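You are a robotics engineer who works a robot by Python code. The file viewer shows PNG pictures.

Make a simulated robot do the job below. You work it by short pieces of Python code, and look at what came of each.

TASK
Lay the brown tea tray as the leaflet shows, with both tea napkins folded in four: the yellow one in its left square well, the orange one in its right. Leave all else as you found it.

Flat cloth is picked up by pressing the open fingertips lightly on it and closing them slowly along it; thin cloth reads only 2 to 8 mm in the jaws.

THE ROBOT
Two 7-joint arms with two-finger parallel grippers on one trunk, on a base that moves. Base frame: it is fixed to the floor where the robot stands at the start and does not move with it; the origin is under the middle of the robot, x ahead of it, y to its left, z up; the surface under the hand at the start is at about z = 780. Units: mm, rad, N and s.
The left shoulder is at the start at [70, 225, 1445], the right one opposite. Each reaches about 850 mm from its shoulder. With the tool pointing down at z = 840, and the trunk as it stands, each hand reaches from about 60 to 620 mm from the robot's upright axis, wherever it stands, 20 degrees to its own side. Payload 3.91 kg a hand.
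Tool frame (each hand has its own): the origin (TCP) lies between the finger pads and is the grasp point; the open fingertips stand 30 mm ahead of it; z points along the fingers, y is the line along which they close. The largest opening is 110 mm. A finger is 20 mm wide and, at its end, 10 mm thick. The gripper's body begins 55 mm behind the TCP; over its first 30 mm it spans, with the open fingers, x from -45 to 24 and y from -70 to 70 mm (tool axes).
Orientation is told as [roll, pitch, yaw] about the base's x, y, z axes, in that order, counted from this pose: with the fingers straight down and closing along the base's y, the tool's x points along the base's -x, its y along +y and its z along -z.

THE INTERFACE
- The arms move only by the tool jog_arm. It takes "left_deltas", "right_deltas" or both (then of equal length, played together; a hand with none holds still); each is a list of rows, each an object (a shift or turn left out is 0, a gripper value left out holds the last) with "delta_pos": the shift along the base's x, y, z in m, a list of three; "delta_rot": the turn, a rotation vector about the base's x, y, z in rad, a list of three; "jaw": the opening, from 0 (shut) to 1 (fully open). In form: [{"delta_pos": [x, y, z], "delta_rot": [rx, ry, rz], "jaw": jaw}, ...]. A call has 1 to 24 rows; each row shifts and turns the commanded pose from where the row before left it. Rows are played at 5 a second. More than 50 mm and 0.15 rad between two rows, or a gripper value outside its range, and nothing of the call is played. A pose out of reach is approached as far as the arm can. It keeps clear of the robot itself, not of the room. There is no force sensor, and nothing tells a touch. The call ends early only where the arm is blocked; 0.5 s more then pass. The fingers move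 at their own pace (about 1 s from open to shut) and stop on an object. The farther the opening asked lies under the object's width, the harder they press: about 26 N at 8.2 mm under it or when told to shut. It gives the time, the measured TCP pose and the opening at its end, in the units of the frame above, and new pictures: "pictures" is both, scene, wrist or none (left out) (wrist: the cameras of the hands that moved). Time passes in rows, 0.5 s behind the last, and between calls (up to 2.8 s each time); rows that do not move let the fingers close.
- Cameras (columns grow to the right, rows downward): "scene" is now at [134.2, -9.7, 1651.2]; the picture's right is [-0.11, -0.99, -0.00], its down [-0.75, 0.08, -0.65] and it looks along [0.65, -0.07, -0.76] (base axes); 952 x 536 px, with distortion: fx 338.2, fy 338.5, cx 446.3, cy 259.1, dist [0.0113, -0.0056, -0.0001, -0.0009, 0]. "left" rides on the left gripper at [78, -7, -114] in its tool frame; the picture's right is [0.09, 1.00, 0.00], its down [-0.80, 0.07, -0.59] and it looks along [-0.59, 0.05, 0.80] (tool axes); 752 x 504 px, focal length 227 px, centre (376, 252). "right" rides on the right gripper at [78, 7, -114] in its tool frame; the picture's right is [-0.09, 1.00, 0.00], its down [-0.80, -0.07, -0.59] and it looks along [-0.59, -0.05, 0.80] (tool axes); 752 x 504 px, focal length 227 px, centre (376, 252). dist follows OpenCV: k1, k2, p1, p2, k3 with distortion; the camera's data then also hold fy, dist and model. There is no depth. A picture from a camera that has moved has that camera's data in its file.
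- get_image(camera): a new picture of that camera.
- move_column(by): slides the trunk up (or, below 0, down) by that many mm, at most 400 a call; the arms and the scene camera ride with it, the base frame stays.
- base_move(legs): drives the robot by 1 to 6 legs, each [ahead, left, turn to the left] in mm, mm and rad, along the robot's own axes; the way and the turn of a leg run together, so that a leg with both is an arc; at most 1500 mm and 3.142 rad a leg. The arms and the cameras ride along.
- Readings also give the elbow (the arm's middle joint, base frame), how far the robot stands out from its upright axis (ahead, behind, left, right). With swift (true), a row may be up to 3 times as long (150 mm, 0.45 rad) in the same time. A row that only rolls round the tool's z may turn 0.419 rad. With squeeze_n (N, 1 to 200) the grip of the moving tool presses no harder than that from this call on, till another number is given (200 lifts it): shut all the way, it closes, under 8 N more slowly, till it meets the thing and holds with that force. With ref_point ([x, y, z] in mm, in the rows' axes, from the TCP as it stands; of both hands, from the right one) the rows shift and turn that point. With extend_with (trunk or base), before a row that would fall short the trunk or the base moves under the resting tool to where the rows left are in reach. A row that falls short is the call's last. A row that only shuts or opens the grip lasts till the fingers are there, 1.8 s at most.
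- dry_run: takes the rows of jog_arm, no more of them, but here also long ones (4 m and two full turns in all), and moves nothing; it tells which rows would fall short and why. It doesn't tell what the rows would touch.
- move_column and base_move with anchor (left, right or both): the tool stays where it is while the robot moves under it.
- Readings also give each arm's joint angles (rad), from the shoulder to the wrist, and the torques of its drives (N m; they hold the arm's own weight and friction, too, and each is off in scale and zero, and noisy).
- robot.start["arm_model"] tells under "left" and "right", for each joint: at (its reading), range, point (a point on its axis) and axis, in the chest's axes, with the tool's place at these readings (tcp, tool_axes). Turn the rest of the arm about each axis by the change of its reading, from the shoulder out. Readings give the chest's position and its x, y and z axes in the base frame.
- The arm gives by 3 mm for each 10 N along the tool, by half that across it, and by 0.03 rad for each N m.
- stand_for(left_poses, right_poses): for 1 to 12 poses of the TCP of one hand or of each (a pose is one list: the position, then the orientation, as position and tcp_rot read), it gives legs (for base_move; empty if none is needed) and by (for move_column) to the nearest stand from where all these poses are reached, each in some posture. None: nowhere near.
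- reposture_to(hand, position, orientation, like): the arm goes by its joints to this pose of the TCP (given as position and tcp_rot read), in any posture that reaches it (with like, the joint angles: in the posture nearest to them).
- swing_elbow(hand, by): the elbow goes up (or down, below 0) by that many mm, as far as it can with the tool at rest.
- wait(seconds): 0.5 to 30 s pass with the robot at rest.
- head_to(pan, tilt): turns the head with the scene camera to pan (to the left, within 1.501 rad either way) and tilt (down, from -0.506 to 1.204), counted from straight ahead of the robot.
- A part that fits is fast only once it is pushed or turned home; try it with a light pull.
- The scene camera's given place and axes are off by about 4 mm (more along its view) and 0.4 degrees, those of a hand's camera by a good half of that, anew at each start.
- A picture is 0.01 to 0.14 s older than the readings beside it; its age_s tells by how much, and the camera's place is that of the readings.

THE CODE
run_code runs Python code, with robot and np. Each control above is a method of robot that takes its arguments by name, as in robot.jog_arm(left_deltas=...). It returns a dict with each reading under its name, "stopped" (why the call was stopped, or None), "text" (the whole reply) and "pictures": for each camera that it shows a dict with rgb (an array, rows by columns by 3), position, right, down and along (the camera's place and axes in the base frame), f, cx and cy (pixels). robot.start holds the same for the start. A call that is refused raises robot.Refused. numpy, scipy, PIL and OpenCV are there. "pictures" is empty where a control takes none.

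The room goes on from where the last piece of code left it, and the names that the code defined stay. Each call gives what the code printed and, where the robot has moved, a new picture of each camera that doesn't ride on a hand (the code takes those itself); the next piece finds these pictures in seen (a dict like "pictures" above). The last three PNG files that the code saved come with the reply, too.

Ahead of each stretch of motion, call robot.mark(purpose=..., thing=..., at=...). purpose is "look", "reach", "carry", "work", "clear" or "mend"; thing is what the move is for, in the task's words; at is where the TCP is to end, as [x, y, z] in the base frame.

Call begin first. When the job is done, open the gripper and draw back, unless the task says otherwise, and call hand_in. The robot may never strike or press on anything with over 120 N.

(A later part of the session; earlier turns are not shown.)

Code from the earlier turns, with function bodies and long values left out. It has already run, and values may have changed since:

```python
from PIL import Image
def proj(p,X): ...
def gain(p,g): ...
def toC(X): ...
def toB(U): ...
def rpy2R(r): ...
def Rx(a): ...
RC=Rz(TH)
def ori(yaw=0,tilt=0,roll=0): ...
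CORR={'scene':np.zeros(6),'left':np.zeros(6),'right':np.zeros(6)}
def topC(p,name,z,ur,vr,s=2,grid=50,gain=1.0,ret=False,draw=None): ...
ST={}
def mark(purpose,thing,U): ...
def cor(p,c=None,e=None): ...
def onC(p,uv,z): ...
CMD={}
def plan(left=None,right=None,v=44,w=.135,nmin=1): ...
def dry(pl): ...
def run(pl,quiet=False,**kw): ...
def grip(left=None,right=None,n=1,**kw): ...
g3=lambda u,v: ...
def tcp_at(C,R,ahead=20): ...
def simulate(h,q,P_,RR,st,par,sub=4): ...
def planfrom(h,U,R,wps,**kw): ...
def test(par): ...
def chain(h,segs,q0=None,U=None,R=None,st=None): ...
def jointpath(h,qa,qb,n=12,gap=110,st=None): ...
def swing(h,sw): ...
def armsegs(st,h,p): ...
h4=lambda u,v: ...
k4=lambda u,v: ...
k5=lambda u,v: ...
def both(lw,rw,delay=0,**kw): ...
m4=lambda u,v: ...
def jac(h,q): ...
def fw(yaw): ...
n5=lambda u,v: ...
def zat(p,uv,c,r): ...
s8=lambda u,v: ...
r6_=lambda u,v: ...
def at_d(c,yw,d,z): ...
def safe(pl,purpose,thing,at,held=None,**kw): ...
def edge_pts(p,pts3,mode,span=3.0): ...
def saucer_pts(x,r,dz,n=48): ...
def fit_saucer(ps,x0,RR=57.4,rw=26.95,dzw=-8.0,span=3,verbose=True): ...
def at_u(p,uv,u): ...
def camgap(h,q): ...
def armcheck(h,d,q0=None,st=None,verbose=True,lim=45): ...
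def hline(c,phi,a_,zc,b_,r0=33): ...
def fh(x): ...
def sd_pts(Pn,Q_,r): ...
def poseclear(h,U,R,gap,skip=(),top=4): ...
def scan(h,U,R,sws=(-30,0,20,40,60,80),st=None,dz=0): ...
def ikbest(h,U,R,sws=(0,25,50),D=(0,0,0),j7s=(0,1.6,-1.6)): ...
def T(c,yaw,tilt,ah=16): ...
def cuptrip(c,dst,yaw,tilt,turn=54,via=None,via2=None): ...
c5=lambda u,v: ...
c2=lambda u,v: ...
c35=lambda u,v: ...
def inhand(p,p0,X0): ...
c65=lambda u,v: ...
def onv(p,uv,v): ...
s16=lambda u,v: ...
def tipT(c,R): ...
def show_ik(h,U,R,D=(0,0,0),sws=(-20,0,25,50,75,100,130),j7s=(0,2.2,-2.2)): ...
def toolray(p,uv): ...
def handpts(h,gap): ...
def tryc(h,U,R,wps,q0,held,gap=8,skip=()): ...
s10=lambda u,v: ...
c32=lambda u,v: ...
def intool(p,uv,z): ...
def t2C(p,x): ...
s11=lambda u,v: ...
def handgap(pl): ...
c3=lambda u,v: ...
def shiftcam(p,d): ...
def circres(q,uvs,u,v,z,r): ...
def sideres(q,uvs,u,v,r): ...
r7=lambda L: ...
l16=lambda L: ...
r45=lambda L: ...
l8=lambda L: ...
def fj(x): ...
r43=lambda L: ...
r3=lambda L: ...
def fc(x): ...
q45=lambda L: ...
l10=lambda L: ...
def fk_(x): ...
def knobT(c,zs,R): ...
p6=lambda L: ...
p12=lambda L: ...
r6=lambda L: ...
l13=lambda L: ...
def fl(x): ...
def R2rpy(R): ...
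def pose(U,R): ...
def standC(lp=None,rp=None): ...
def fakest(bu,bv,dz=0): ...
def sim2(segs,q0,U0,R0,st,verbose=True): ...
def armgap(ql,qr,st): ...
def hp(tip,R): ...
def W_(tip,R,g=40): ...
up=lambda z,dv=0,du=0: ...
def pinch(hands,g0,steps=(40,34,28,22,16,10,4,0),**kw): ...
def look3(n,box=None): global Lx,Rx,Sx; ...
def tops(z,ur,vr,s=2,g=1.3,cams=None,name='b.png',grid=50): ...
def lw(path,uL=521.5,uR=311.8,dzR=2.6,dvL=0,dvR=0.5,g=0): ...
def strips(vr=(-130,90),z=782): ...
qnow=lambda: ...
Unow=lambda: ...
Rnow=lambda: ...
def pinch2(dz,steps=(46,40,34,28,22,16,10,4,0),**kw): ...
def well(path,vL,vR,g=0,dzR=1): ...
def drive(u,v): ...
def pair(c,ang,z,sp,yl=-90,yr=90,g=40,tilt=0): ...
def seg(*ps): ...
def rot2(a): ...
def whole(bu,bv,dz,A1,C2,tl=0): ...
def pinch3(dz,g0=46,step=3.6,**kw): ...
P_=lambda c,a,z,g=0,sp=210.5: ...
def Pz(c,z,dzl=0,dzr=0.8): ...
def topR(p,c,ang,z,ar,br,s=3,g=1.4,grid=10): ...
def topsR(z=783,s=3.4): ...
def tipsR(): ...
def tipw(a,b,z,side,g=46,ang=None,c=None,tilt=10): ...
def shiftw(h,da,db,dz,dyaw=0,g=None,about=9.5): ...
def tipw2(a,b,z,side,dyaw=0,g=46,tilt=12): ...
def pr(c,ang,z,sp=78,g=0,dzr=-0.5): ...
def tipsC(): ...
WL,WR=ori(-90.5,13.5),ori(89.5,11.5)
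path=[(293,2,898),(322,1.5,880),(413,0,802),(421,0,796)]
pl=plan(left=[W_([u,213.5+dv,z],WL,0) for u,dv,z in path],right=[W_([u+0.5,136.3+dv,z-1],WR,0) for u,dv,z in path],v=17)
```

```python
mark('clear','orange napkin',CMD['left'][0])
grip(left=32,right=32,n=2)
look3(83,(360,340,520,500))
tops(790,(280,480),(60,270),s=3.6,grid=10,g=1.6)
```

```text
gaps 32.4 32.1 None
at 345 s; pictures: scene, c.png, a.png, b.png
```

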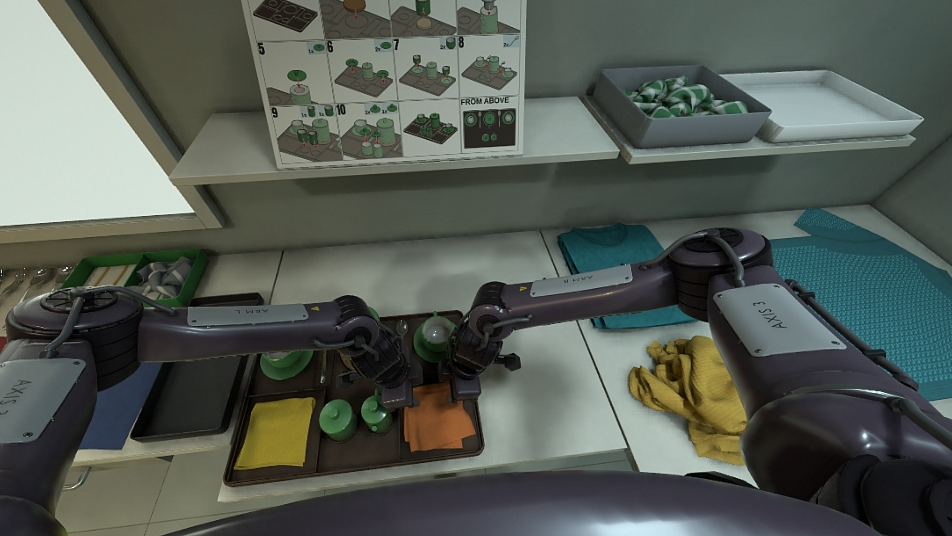

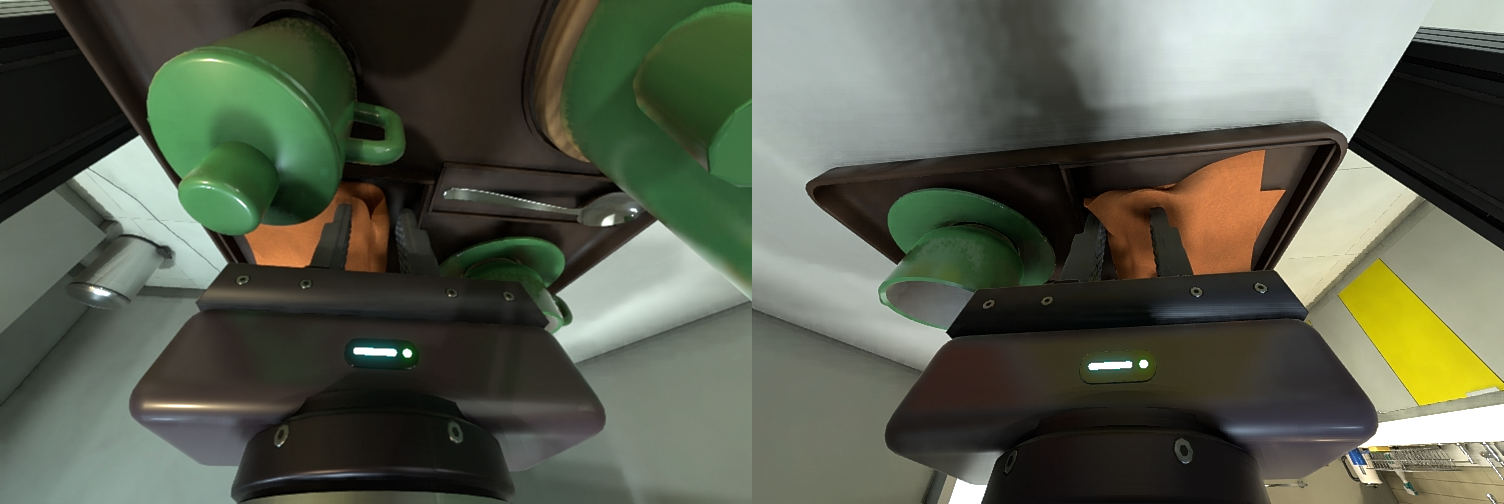

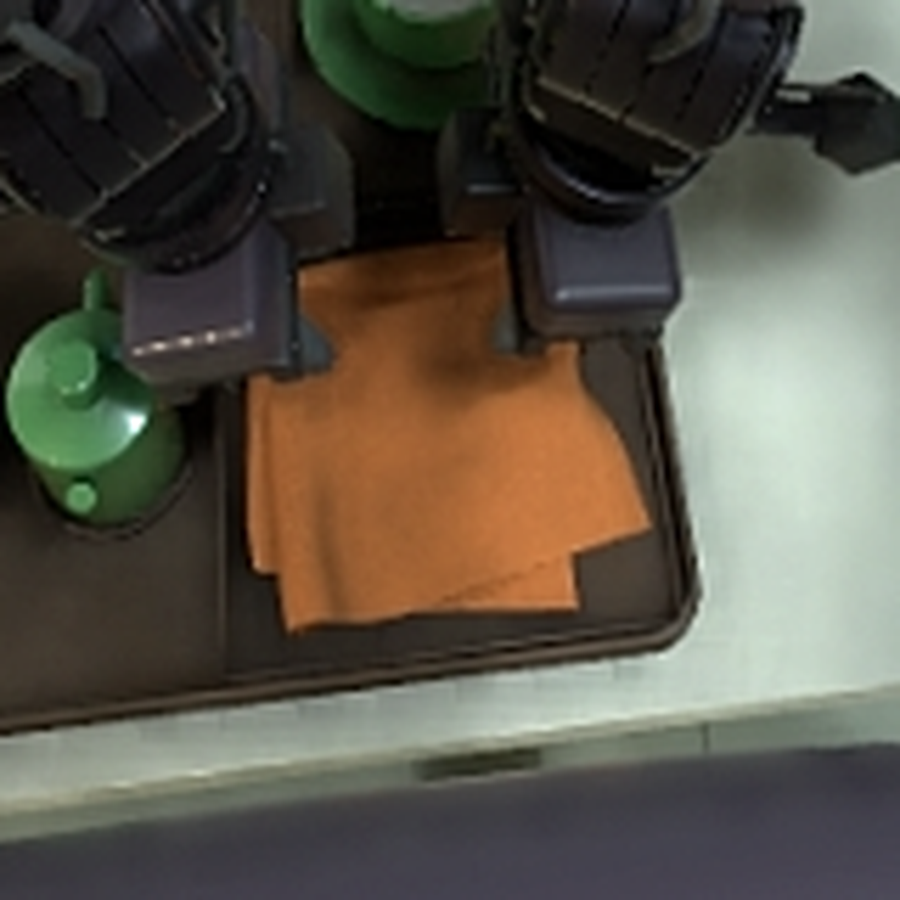

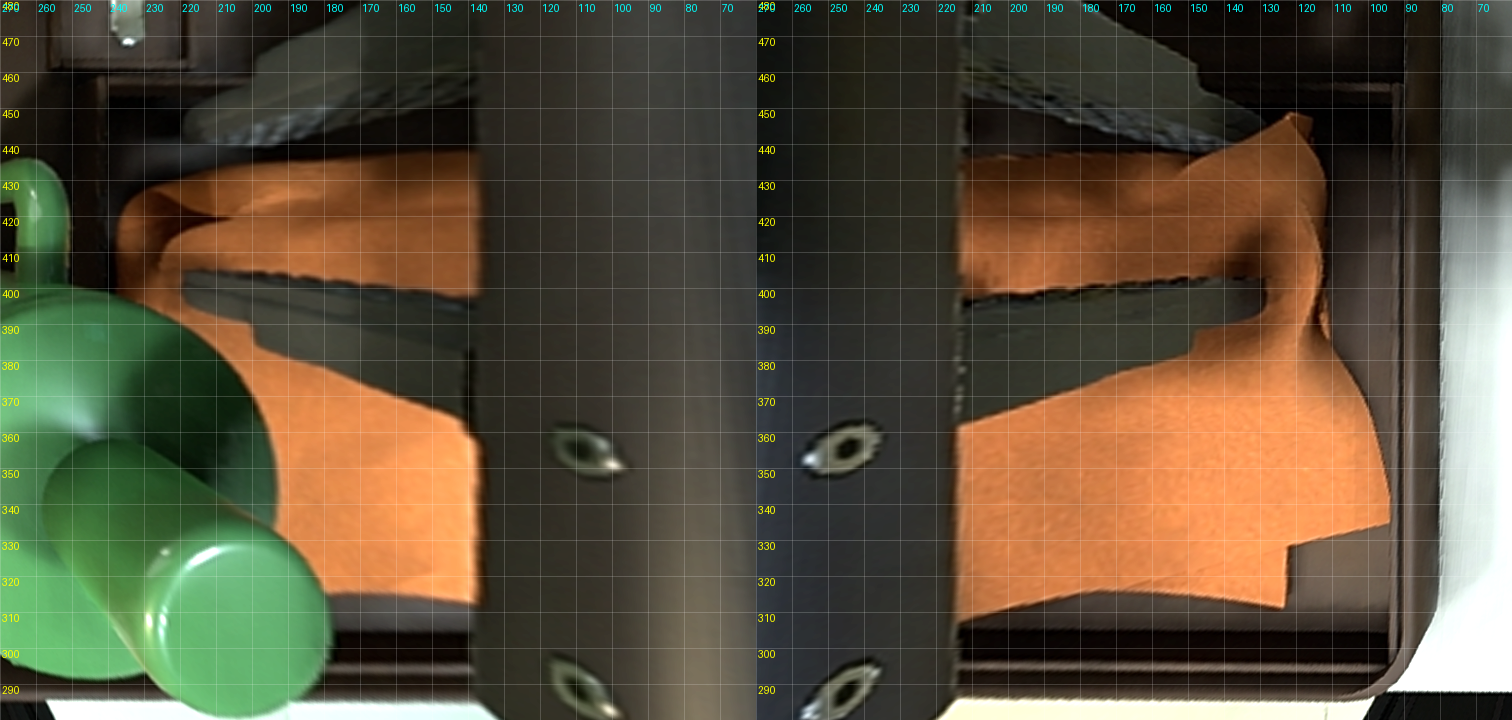

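```python
pl=plan(left=[W_([421,213.5,830],WL,32),W_([416,222,900],WL,32)],right=[W_([421.5,136,825],WR,32),W_([395,122,862],WR,32)],v=24)
print(handgap(pl))
safe(pl,'mend','orange napkin',pl['right']['P'][-1]); tipsC()
look3(84,(380,350,520,480))
tops(792,(280,480),(60,270),s=3.6,grid=10,g=1.6)
```

```text
[26, 27, 27, 29, 35, 45, 53, 56]
left clearances [(('body', 'cream2'), (11.5, 0.0)), (('finger', 'tray'), (12.2, 0.0)), (('finger', 'counter'), (16.2, 0.0)), (('finger', 'cream2'), (20.7, 0.0)), (('cam', 'pot'), (29.7, 0.0))]
left maxerr 0.0 margins [1.6  0.87 0.62 0.6  0.43 1.73 1.76] maxstep 0.06 swivel [101, 101, 101, 101, 101, 100, 100, 100] end [ 1.37  0.58 -1.83  1.91 -1.04 -0.21  1.24] []
   camgap [81, 82, 83, 84, 86, 87, 88, 89]
right clearances [(('finger', 'tray'), (11.2, 0.0)), (('finger', 'counter'), (15.2, 0.0))]
right maxerr 0.0 margins [1.63 0.89 0.58 0.59 0.51 1.72 1.8 ] maxstep 0.06 swivel [104, 104, 104, 104, 104, 103, 103, 103] end [ 1.33  0.62 -1.94  1.92 -0.95 -0.28  1.21] []
   camgap [82, 83, 83, 84, 85, 85, 85, 85]
7 rows; every row is in reach
err {'left': (array([0. , 0.3, 0. ]), array([-0.02,  0.  , -0.09])), 'right': (array([-1.8, -1.9,  2.5]), array([ 0.02, -0.06,  0.03]))}
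left C [416.1 229.4 931.7] z [-0.002 -0.234 -0.972] y [ 1.   -0.01  0.  ] gap 32.4 q [ 1.36  0.59 -1.83  1.92 -1.04 -0.22  1.25] elb [ 366.  561. 1276.]
right C [393.1 114.1 896.1] z [ 0.003  0.2   -0.98 ] y [-1.     0.008 -0.001] gap 32.1 q [ 1.34  0.63 -1.94  1.94 -0.95 -0.3   1.22] elb [ 353. -204. 1268.]
base [ 36.8 183.    0. ] -0.5 chest z 1332.5 t 346.5 stopped None
left tip [416.  222.3 902.2]
right tip [393.2 120.1 866.4]
at 346 s; pictures: scene, c.png, a.png, b.png
```

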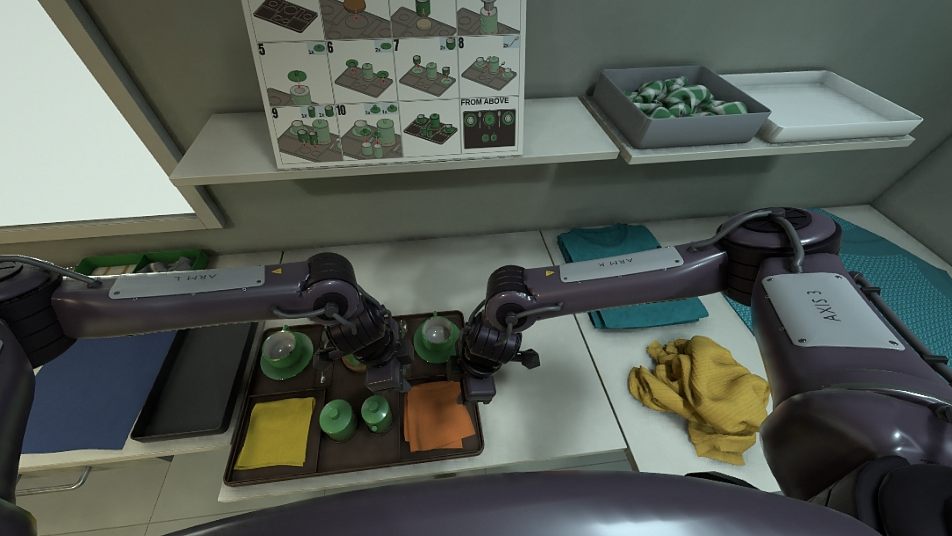

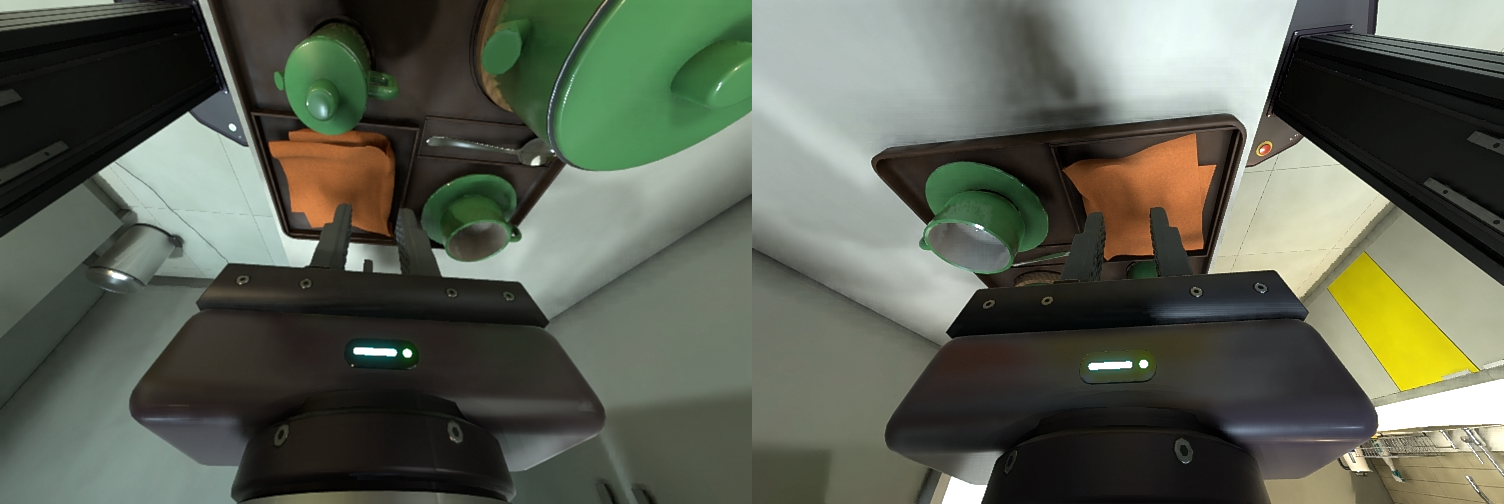

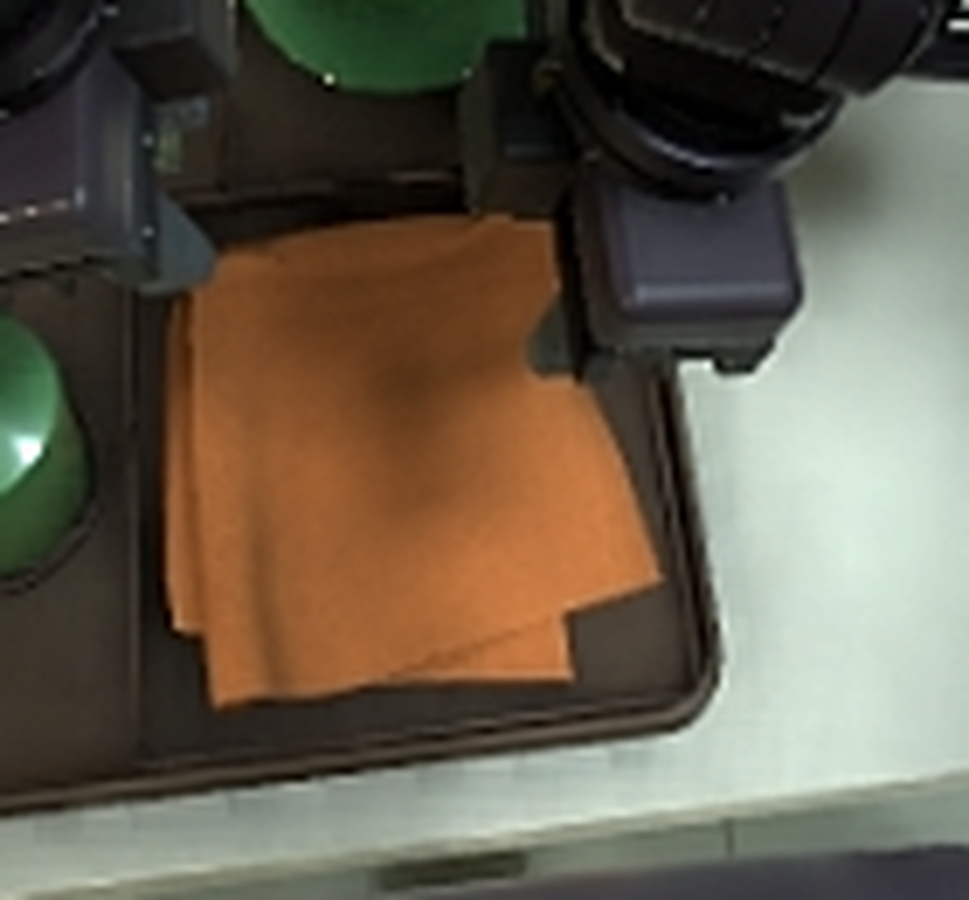

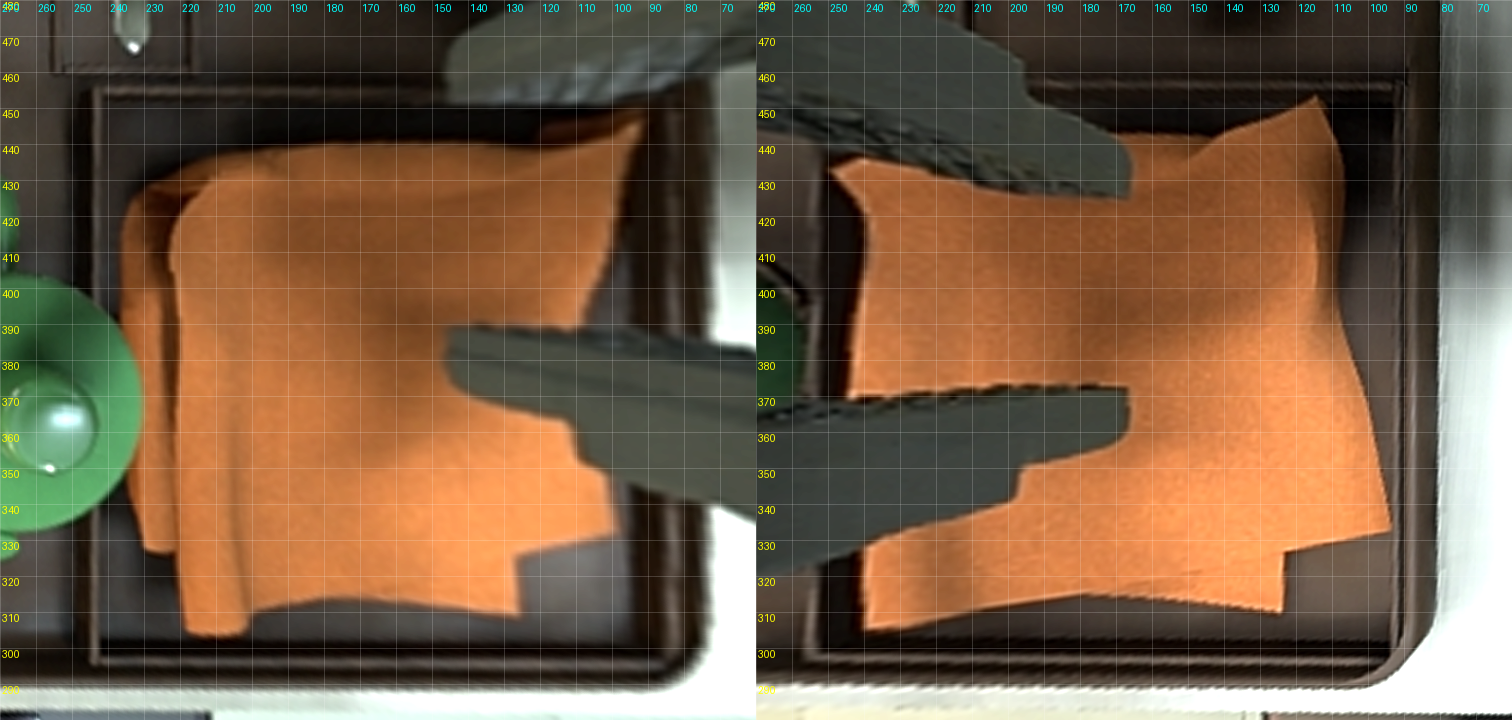

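```python
def cw(u,v,z,yaw=90,tilt=19,g=0):
    "TCP for the outer, lowest fingertip edge at (u,v,z)"
    R=ori(yaw,tilt); return (np.array([u,v,z])-RC.T@R@np.array([9.5,0,30.3]),R,g)
pl=plan(right=[cw(358,105,818,94,17,4),cw(348,104,801,96)],v=24)
safe(pl,'mend','orange napkin',pl['right']['P'][-1])
def cornerC(h='right'): return (toC(ST[h+'_position'])+RC.T@rpy2R(ST[h+'_tcp_rot'])@np.array([9.5,0,30.3])).round(1)
print(cornerC())
look3(85,(380,350,520,480))
I1=topC(Rx,None,787,(285,465),(70,190),s=5,grid=10,gain=1.8); I2=topC(Rx,None,797.5,(285,465),(70,190),s=5,grid=10,gain=2.5)
I=Image.new('RGB',(1200,900)); I.paste(I1,(0,0)); I.paste(I2,(600,0)); I.save('b.png')
```

```text
right clearances [(('finger', 'tray'), (17.1, 5.0)), (('finger', 'counter'), (21.1, 5.0))]
right maxerr 0.0 margins [1.63 1.03 0.51 0.57 0.52 1.69 1.79] maxstep 0.09 swivel [103, 103, 102, 102, 102, 102] end [ 1.19  0.72 -2.06  1.9  -0.64 -0.3   0.86] []
   camgap [85, 84, 81, 78, 76, 75]
5 rows; every row is in reach
err {'right': (array([ 0.3, -2.9, -0. ]), array([-0.14, -0.12,  0.04]))}
left C [416.1 229.  931.4] z [-0.002 -0.234 -0.972] y [ 1.   -0.01  0.  ] gap 32.4 q [ 1.38  0.58 -1.85  1.93 -1.03 -0.22  1.26] elb [ 367.  559. 1277.]
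right C [348.4 100.2 832.7] z [-0.032  0.321 -0.946] y [-0.994 -0.105 -0.002] gap 0.0 q [ 1.2   0.73 -2.07  1.92 -0.64 -0.31  0.87] elb [ 325. -229. 1234.]
base [ 36.8 183.    0. ] -0.5 chest z 1331.1 t 347.8 stopped None
[348.3 101.  801. ]
at 348 s; pictures: scene, c.png, a.png, b.png
```

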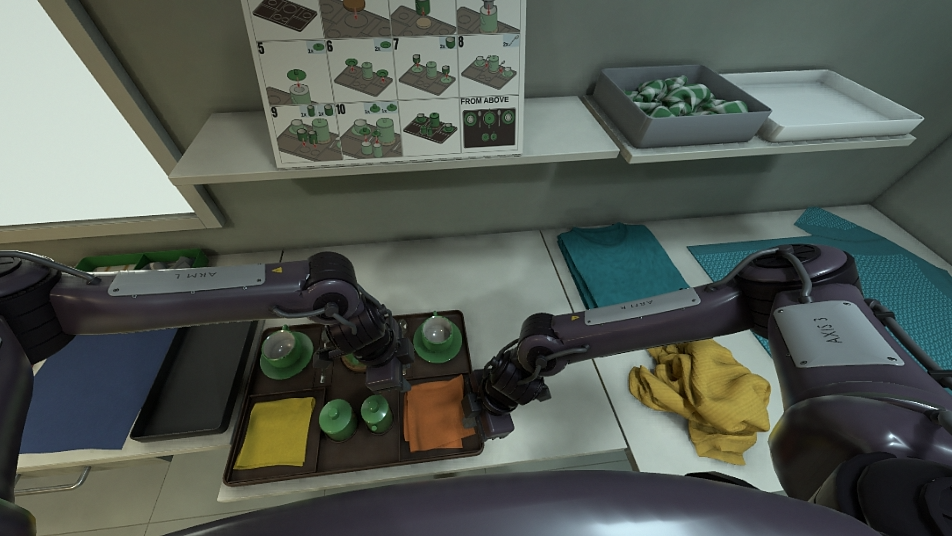

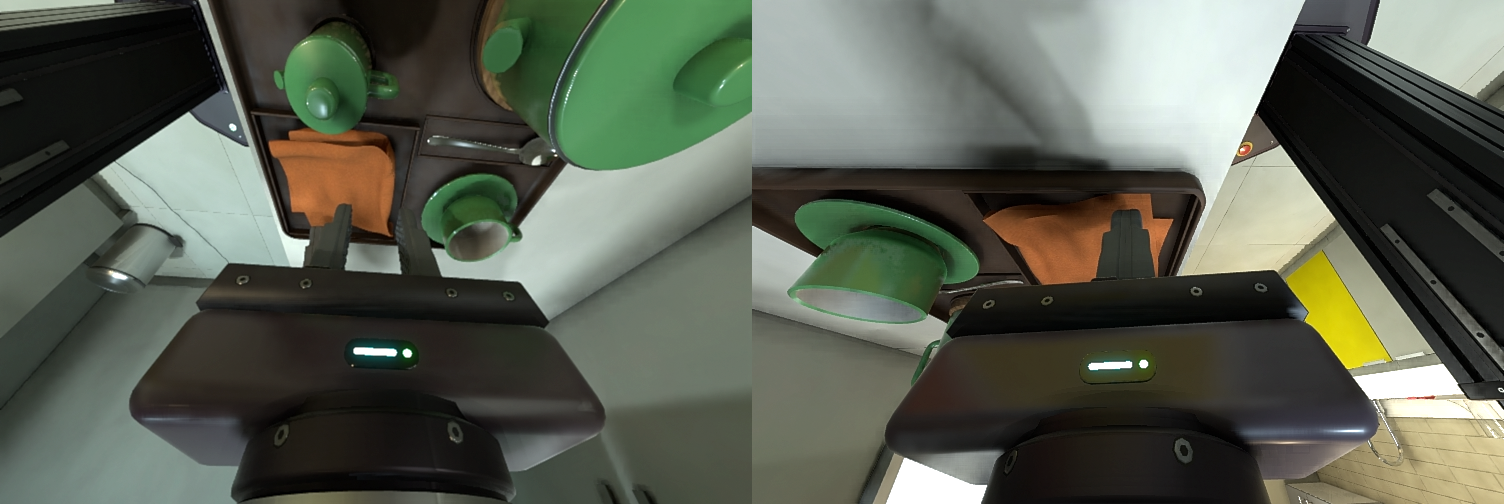

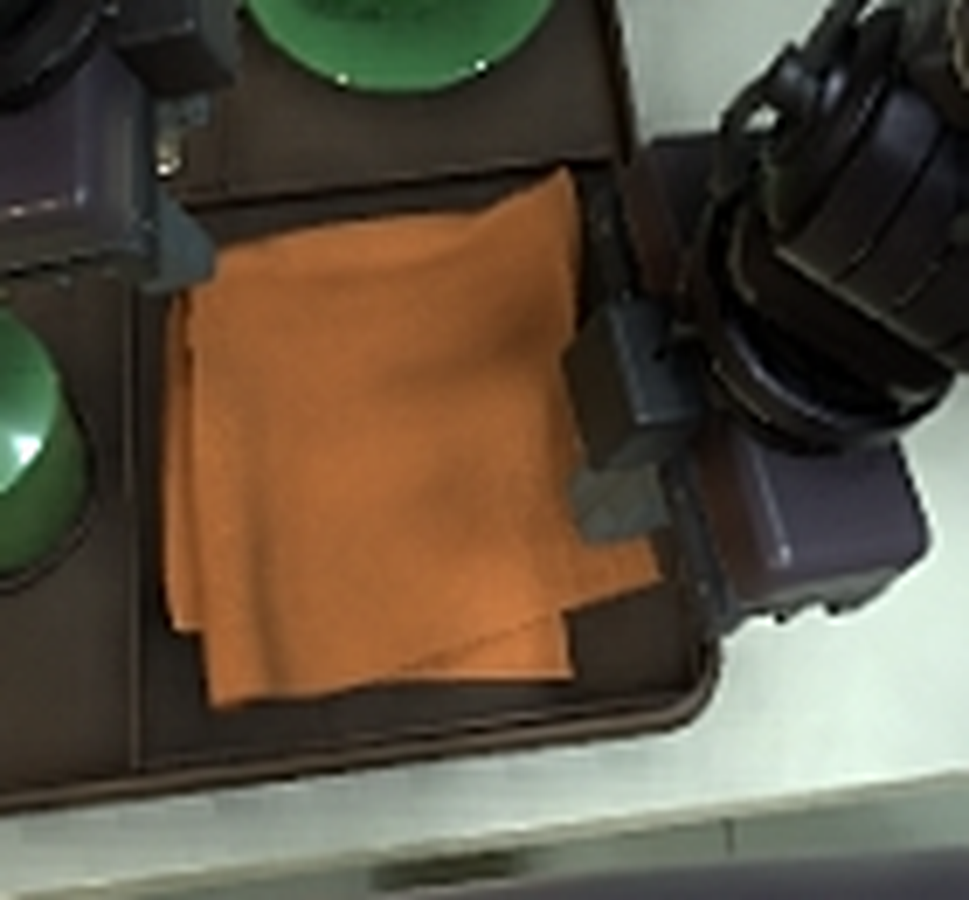

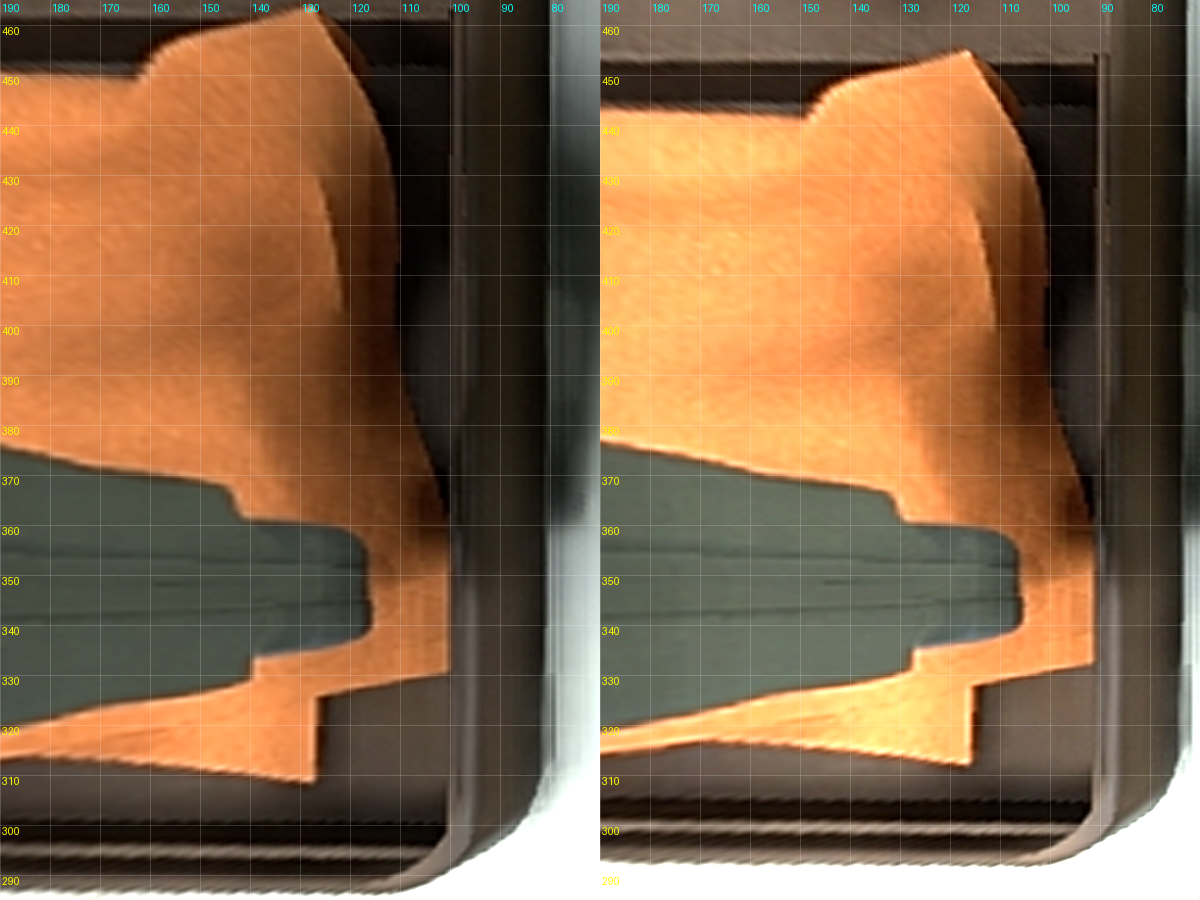

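```python
pl=plan(right=[cw(347,105.5,784.6,96)],v=6,nmin=3)
mark('mend','orange napkin',pl['right']['P'][-1]); run(pl,quiet=True); c=cornerC(); print('touch',c)
ez=c[2]-784.6
if 0.6<ez<5:
    pl=plan(right=[cw(336,112,784.6+max(0,ez-2),92),cw(326,121,784.8+max(0,ez-2),87)],v=6,w=.04)
    print(len(pl['right']['rows'])); dry(pl)
    mark('mend','orange napkin',pl['right']['P'][-1]); run(pl,quiet=True); print('end',cornerC())
look3(86,(380,350,520,480))
I1=topC(Rx,None,788,(285,465),(70,260),s=4,grid=10,gain=1.8); I2=topC(Lx,None,790,(285,465),(70,260),s=4,grid=10,gain=1.6)
I=Image.new('RGB',(1520,720)); I.paste(I2,(0,0)); I.paste(I1,(760,0)); I.save('b.png')
```

```text
touch [347.1 102.9 787.1]
7
7 rows; every row is in reach
end [328.  120.4 787.3]
at 351 s; pictures: scene, c.png, a.png, b.png
```

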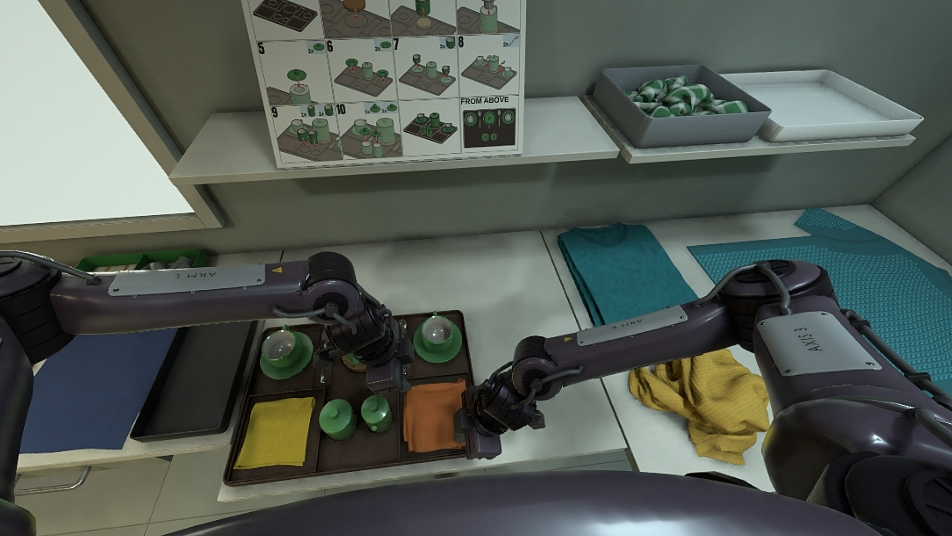

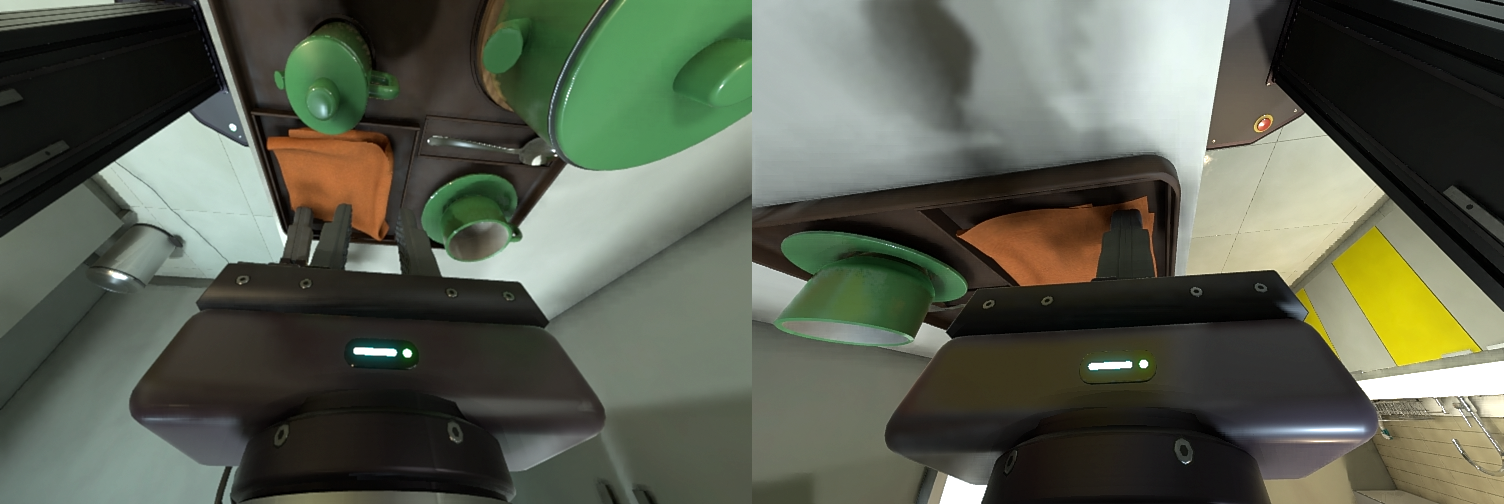

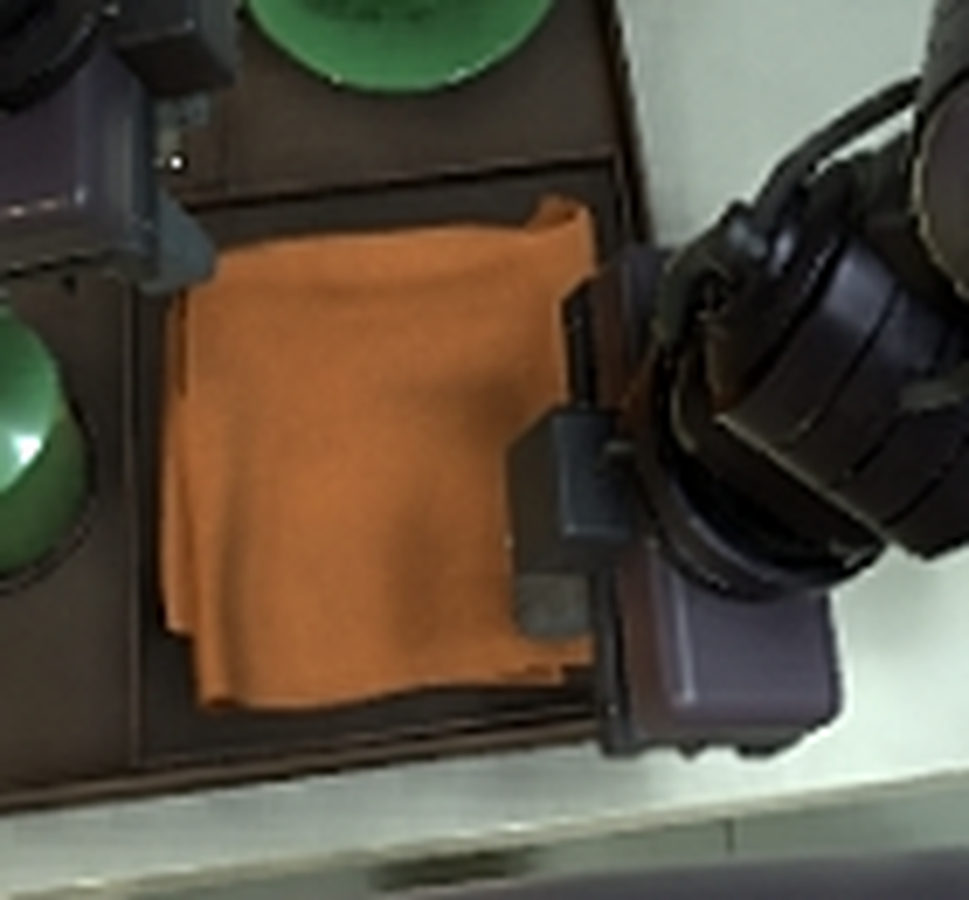

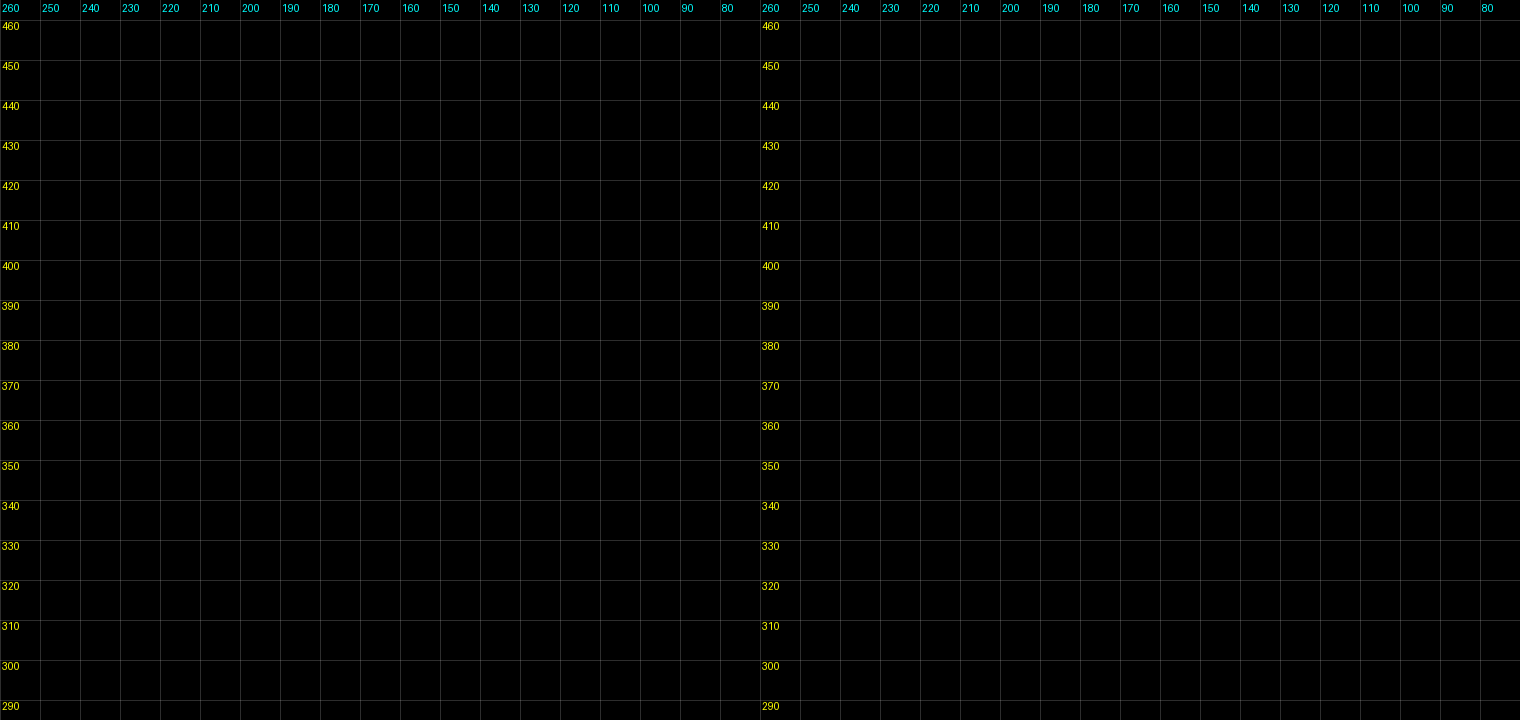

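```python
print(Rx.get('own'),Lx.get('own'), np.array(cor(Rx)['position']), Rx['rgb'].shape, Rx['rgb'].dtype)
print(proj(cor(Rx),toB(np.array([350,150,788.]))))
```

```text
None None [306.04464051 -66.71104591 902.47110916] (504, 752, 3) uint8
[220.69951761 599.75451162]
at 351 s; pictures: none, as the robot has not moved
```

```python
print(toB(np.array([350,150,788.])), toC(Rx['position']), RC, Rx['right'],Rx['down'],Rx['along'], CORR)
```

```text
[2345.67701661 2032.18343183 1970.        ] [313.90358543   8.62548852 903.4       ] [[ 0.97113428  0.23853346  0.        ]
 [-0.23853346  0.97113428 -0.        ]
 [-0.          0.          1.        ]] [-0.9291  0.3686  0.0292] [0.2315 0.5184 0.8232] [ 0.2882  0.7717 -0.567 ] {'scene': array([ 2.04665941,  5.55968763, -5.80699986, -4.45871799,  3.57761507,
       -0.52127024]), 'left': array([ 0.90390152,  1.38589501, -1.65816213, -0.41685488,  1.32597767,
       -0.70889302]), 'right': array([ 0.68982854, -1.0721029 ,  0.11726207,  1.95907573,  1.80303854,
        0.89434896]), 'none': array([0., 0., 0., 0., 0., 0.])}
at 351 s; pictures: none, as the robot has not moved
```

```python
ez=np.array([0,0,1.])
CMD['right'][0]=CMD['right'][0]+toC(np.array([1.75,1.75,1.05]))
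print(toC(ST['right_position'])-CMD['right'][0])
I1=topC(Rx,None,788,(285,465),(70,260),s=4,grid=10,gain=1.8); I2=topC(Lx,None,790,(285,465),(70,260),s=4,grid=10,gain=1.6)
I=Image.new('RGB',(1520,720)); I.paste(I2,(0,0)); I.paste(I1,(760,0)); I.save('b.png')
Image.fromarray(gain(Rx,1.8)['rgb']).crop((195,175,435,295)).resize((1560,780),Image.BICUBIC).save('a.png')
```

```text
[ 0.73115441 -2.75585351  0.90788969]
at 351 s; pictures: b.png, a.png
```

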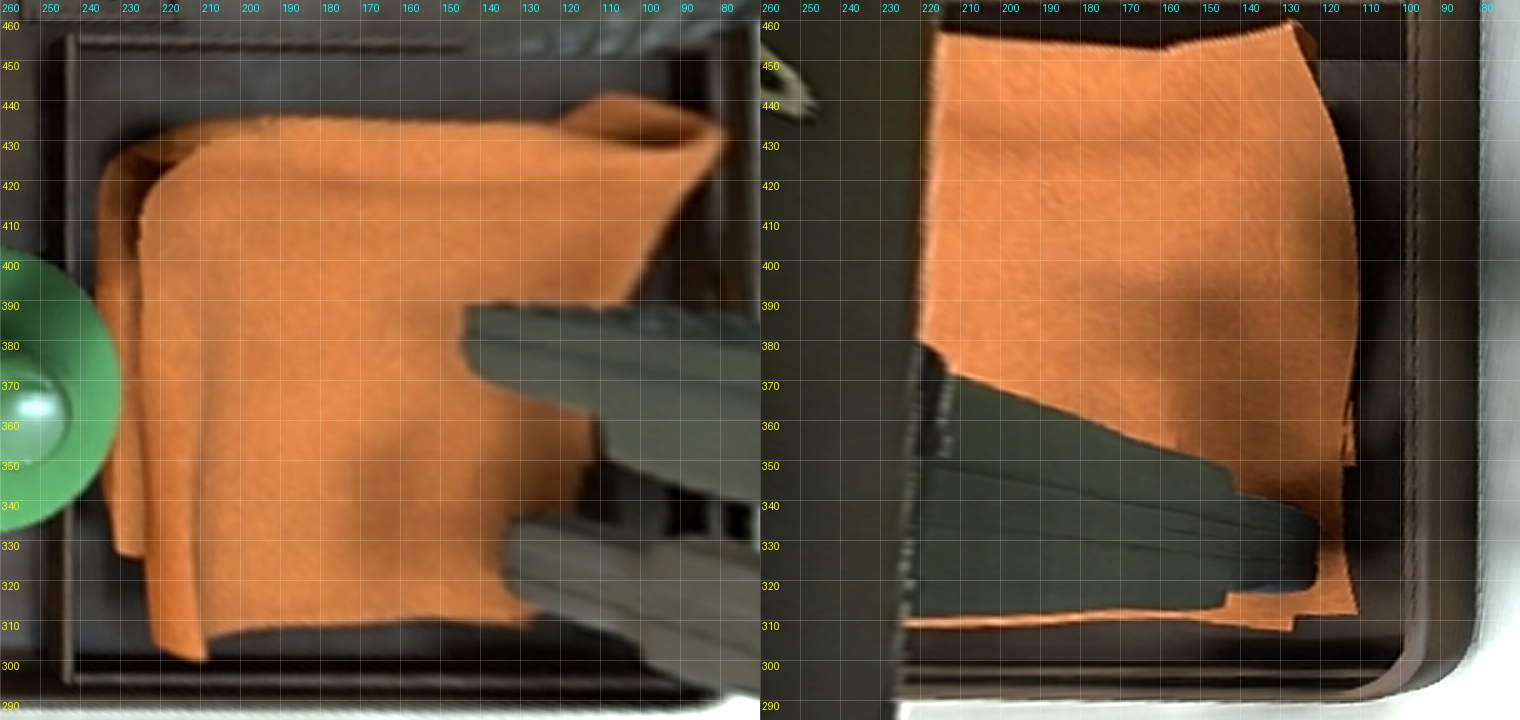

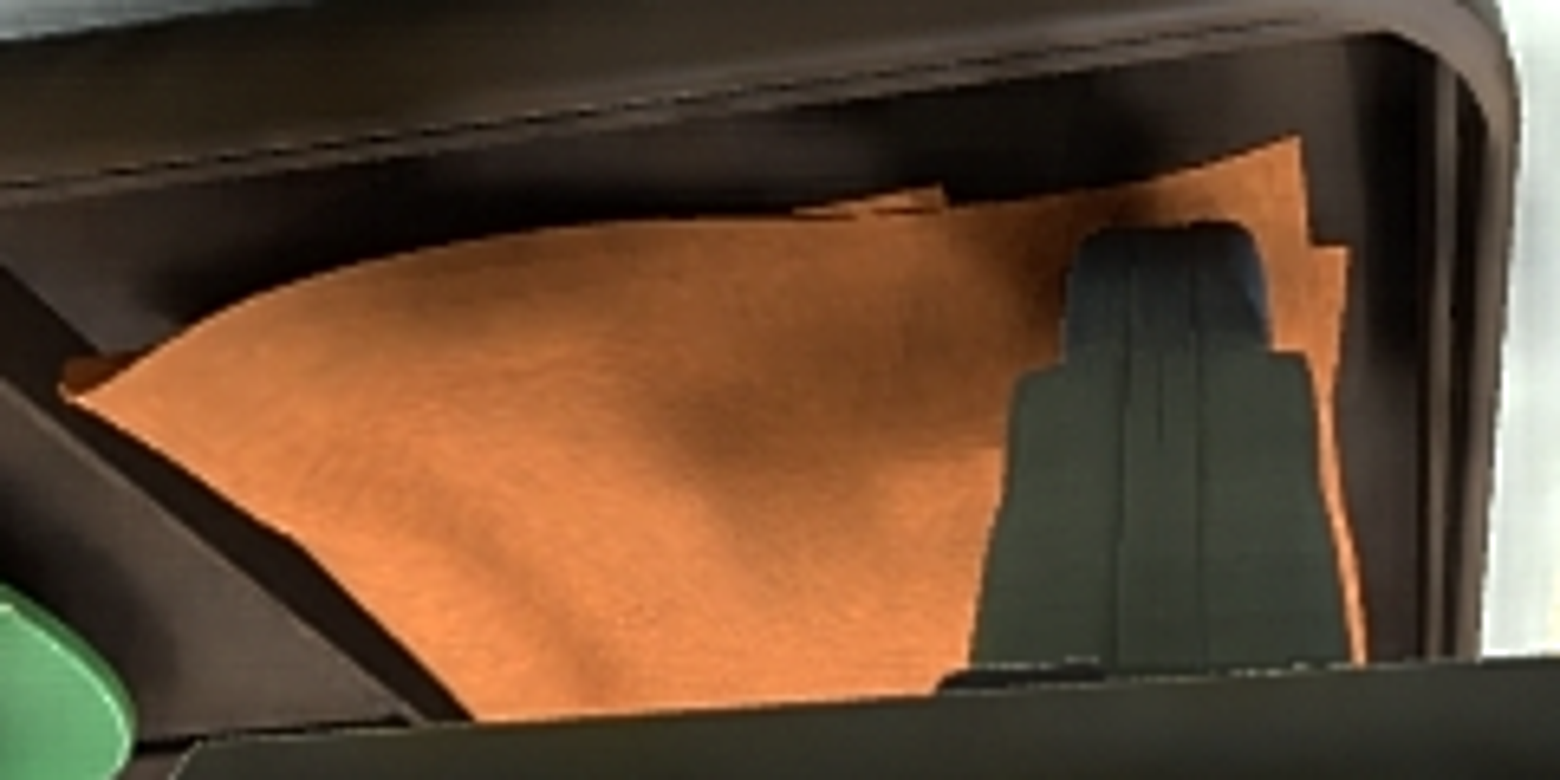

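```python
def ccmd(h='right'): return (CMD[h][0]+RC.T@CMD[h][1]@np.array([9.5,0,30.3]))
c0_=ccmd(); print(c0_)
pl=plan(right=[cw(c0_[0]+1.5,c0_[1]+2.5,c0_[2]-0.5,88,26),cw(c0_[0]+4,c0_[1]+9,c0_[2]-0.3,90,30),cw(c0_[0]+4.5,c0_[1]+8,c0_[2]+11,90,30),cw(359,115,800,90,30)],v=7,w=.05)
print(len(pl['right']['rows']))
safe(pl,'mend','orange napkin',pl['right']['P'][-1]); print(cornerC())
look3(87,(380,350,520,480))
def wellpics(zr=787.5):
    I1=topC(Rx,None,zr,(285,465),(70,260),s=4,grid=10,gain=1.8); I2=topC(Lx,None,790,(285,465),(70,260),s=4,grid=10,gain=1.6)
    I=Image.new('RGB',(1520,720)); I.paste(I2,(0,0)); I.paste(I1,(760,0)); I.save('b.png')
    Image.fromarray(gain(Rx,1.8)['rgb']).crop((225,165,465,285)).resize((1560,780),Image.BICUBIC).save('c.png')
wellpics()
```

```text
[327.28205144 123.11691854 786.35      ]
13
right clearances [(('finger', 'tray'), (1.9, 3.2)), (('finger', 'counter'), (5.9, 3.2))]
right maxerr 0.0 margins [1.83 1.09 0.48 0.58 0.9  1.57 2.  ] maxstep 0.06 swivel [97, 97, 98, 98, 99, 99, 100, 99, 100, 101, 102, 103, 103, 103] end [ 1.14  0.81 -2.07  1.88 -0.42 -0.16  0.8 ] []
   camgap [72, 73, 73, 73, 75, 76, 77, 77, 77, 78, 79, 80, 80, 81]
13 rows; every row is in reach
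err {'right': (array([-0.7, -2.1,  1. ]), array([0.2, 0.2, 0. ]))}
left C [416.9 229.4 931. ] z [-0.002 -0.234 -0.972] y [ 1.   -0.01  0.  ] gap 32.4 q [ 1.38  0.58 -1.85  1.93 -1.03 -0.22  1.26] elb [ 367.  559. 1277.]
right C [358.3 106.  832. ] z [-0.003  0.503 -0.864] y [-1.    -0.     0.003] gap 0.0 q [ 1.15  0.83 -2.08  1.89 -0.41 -0.16  0.79] elb [ 299. -251. 1233.]
base [ 36.8 183.    0. ] -0.5 chest z 1330.2 t 353.7 stopped None
[358.1 113.  801. ]
at 354 s; pictures: scene, a.png, b.png, c.png
```

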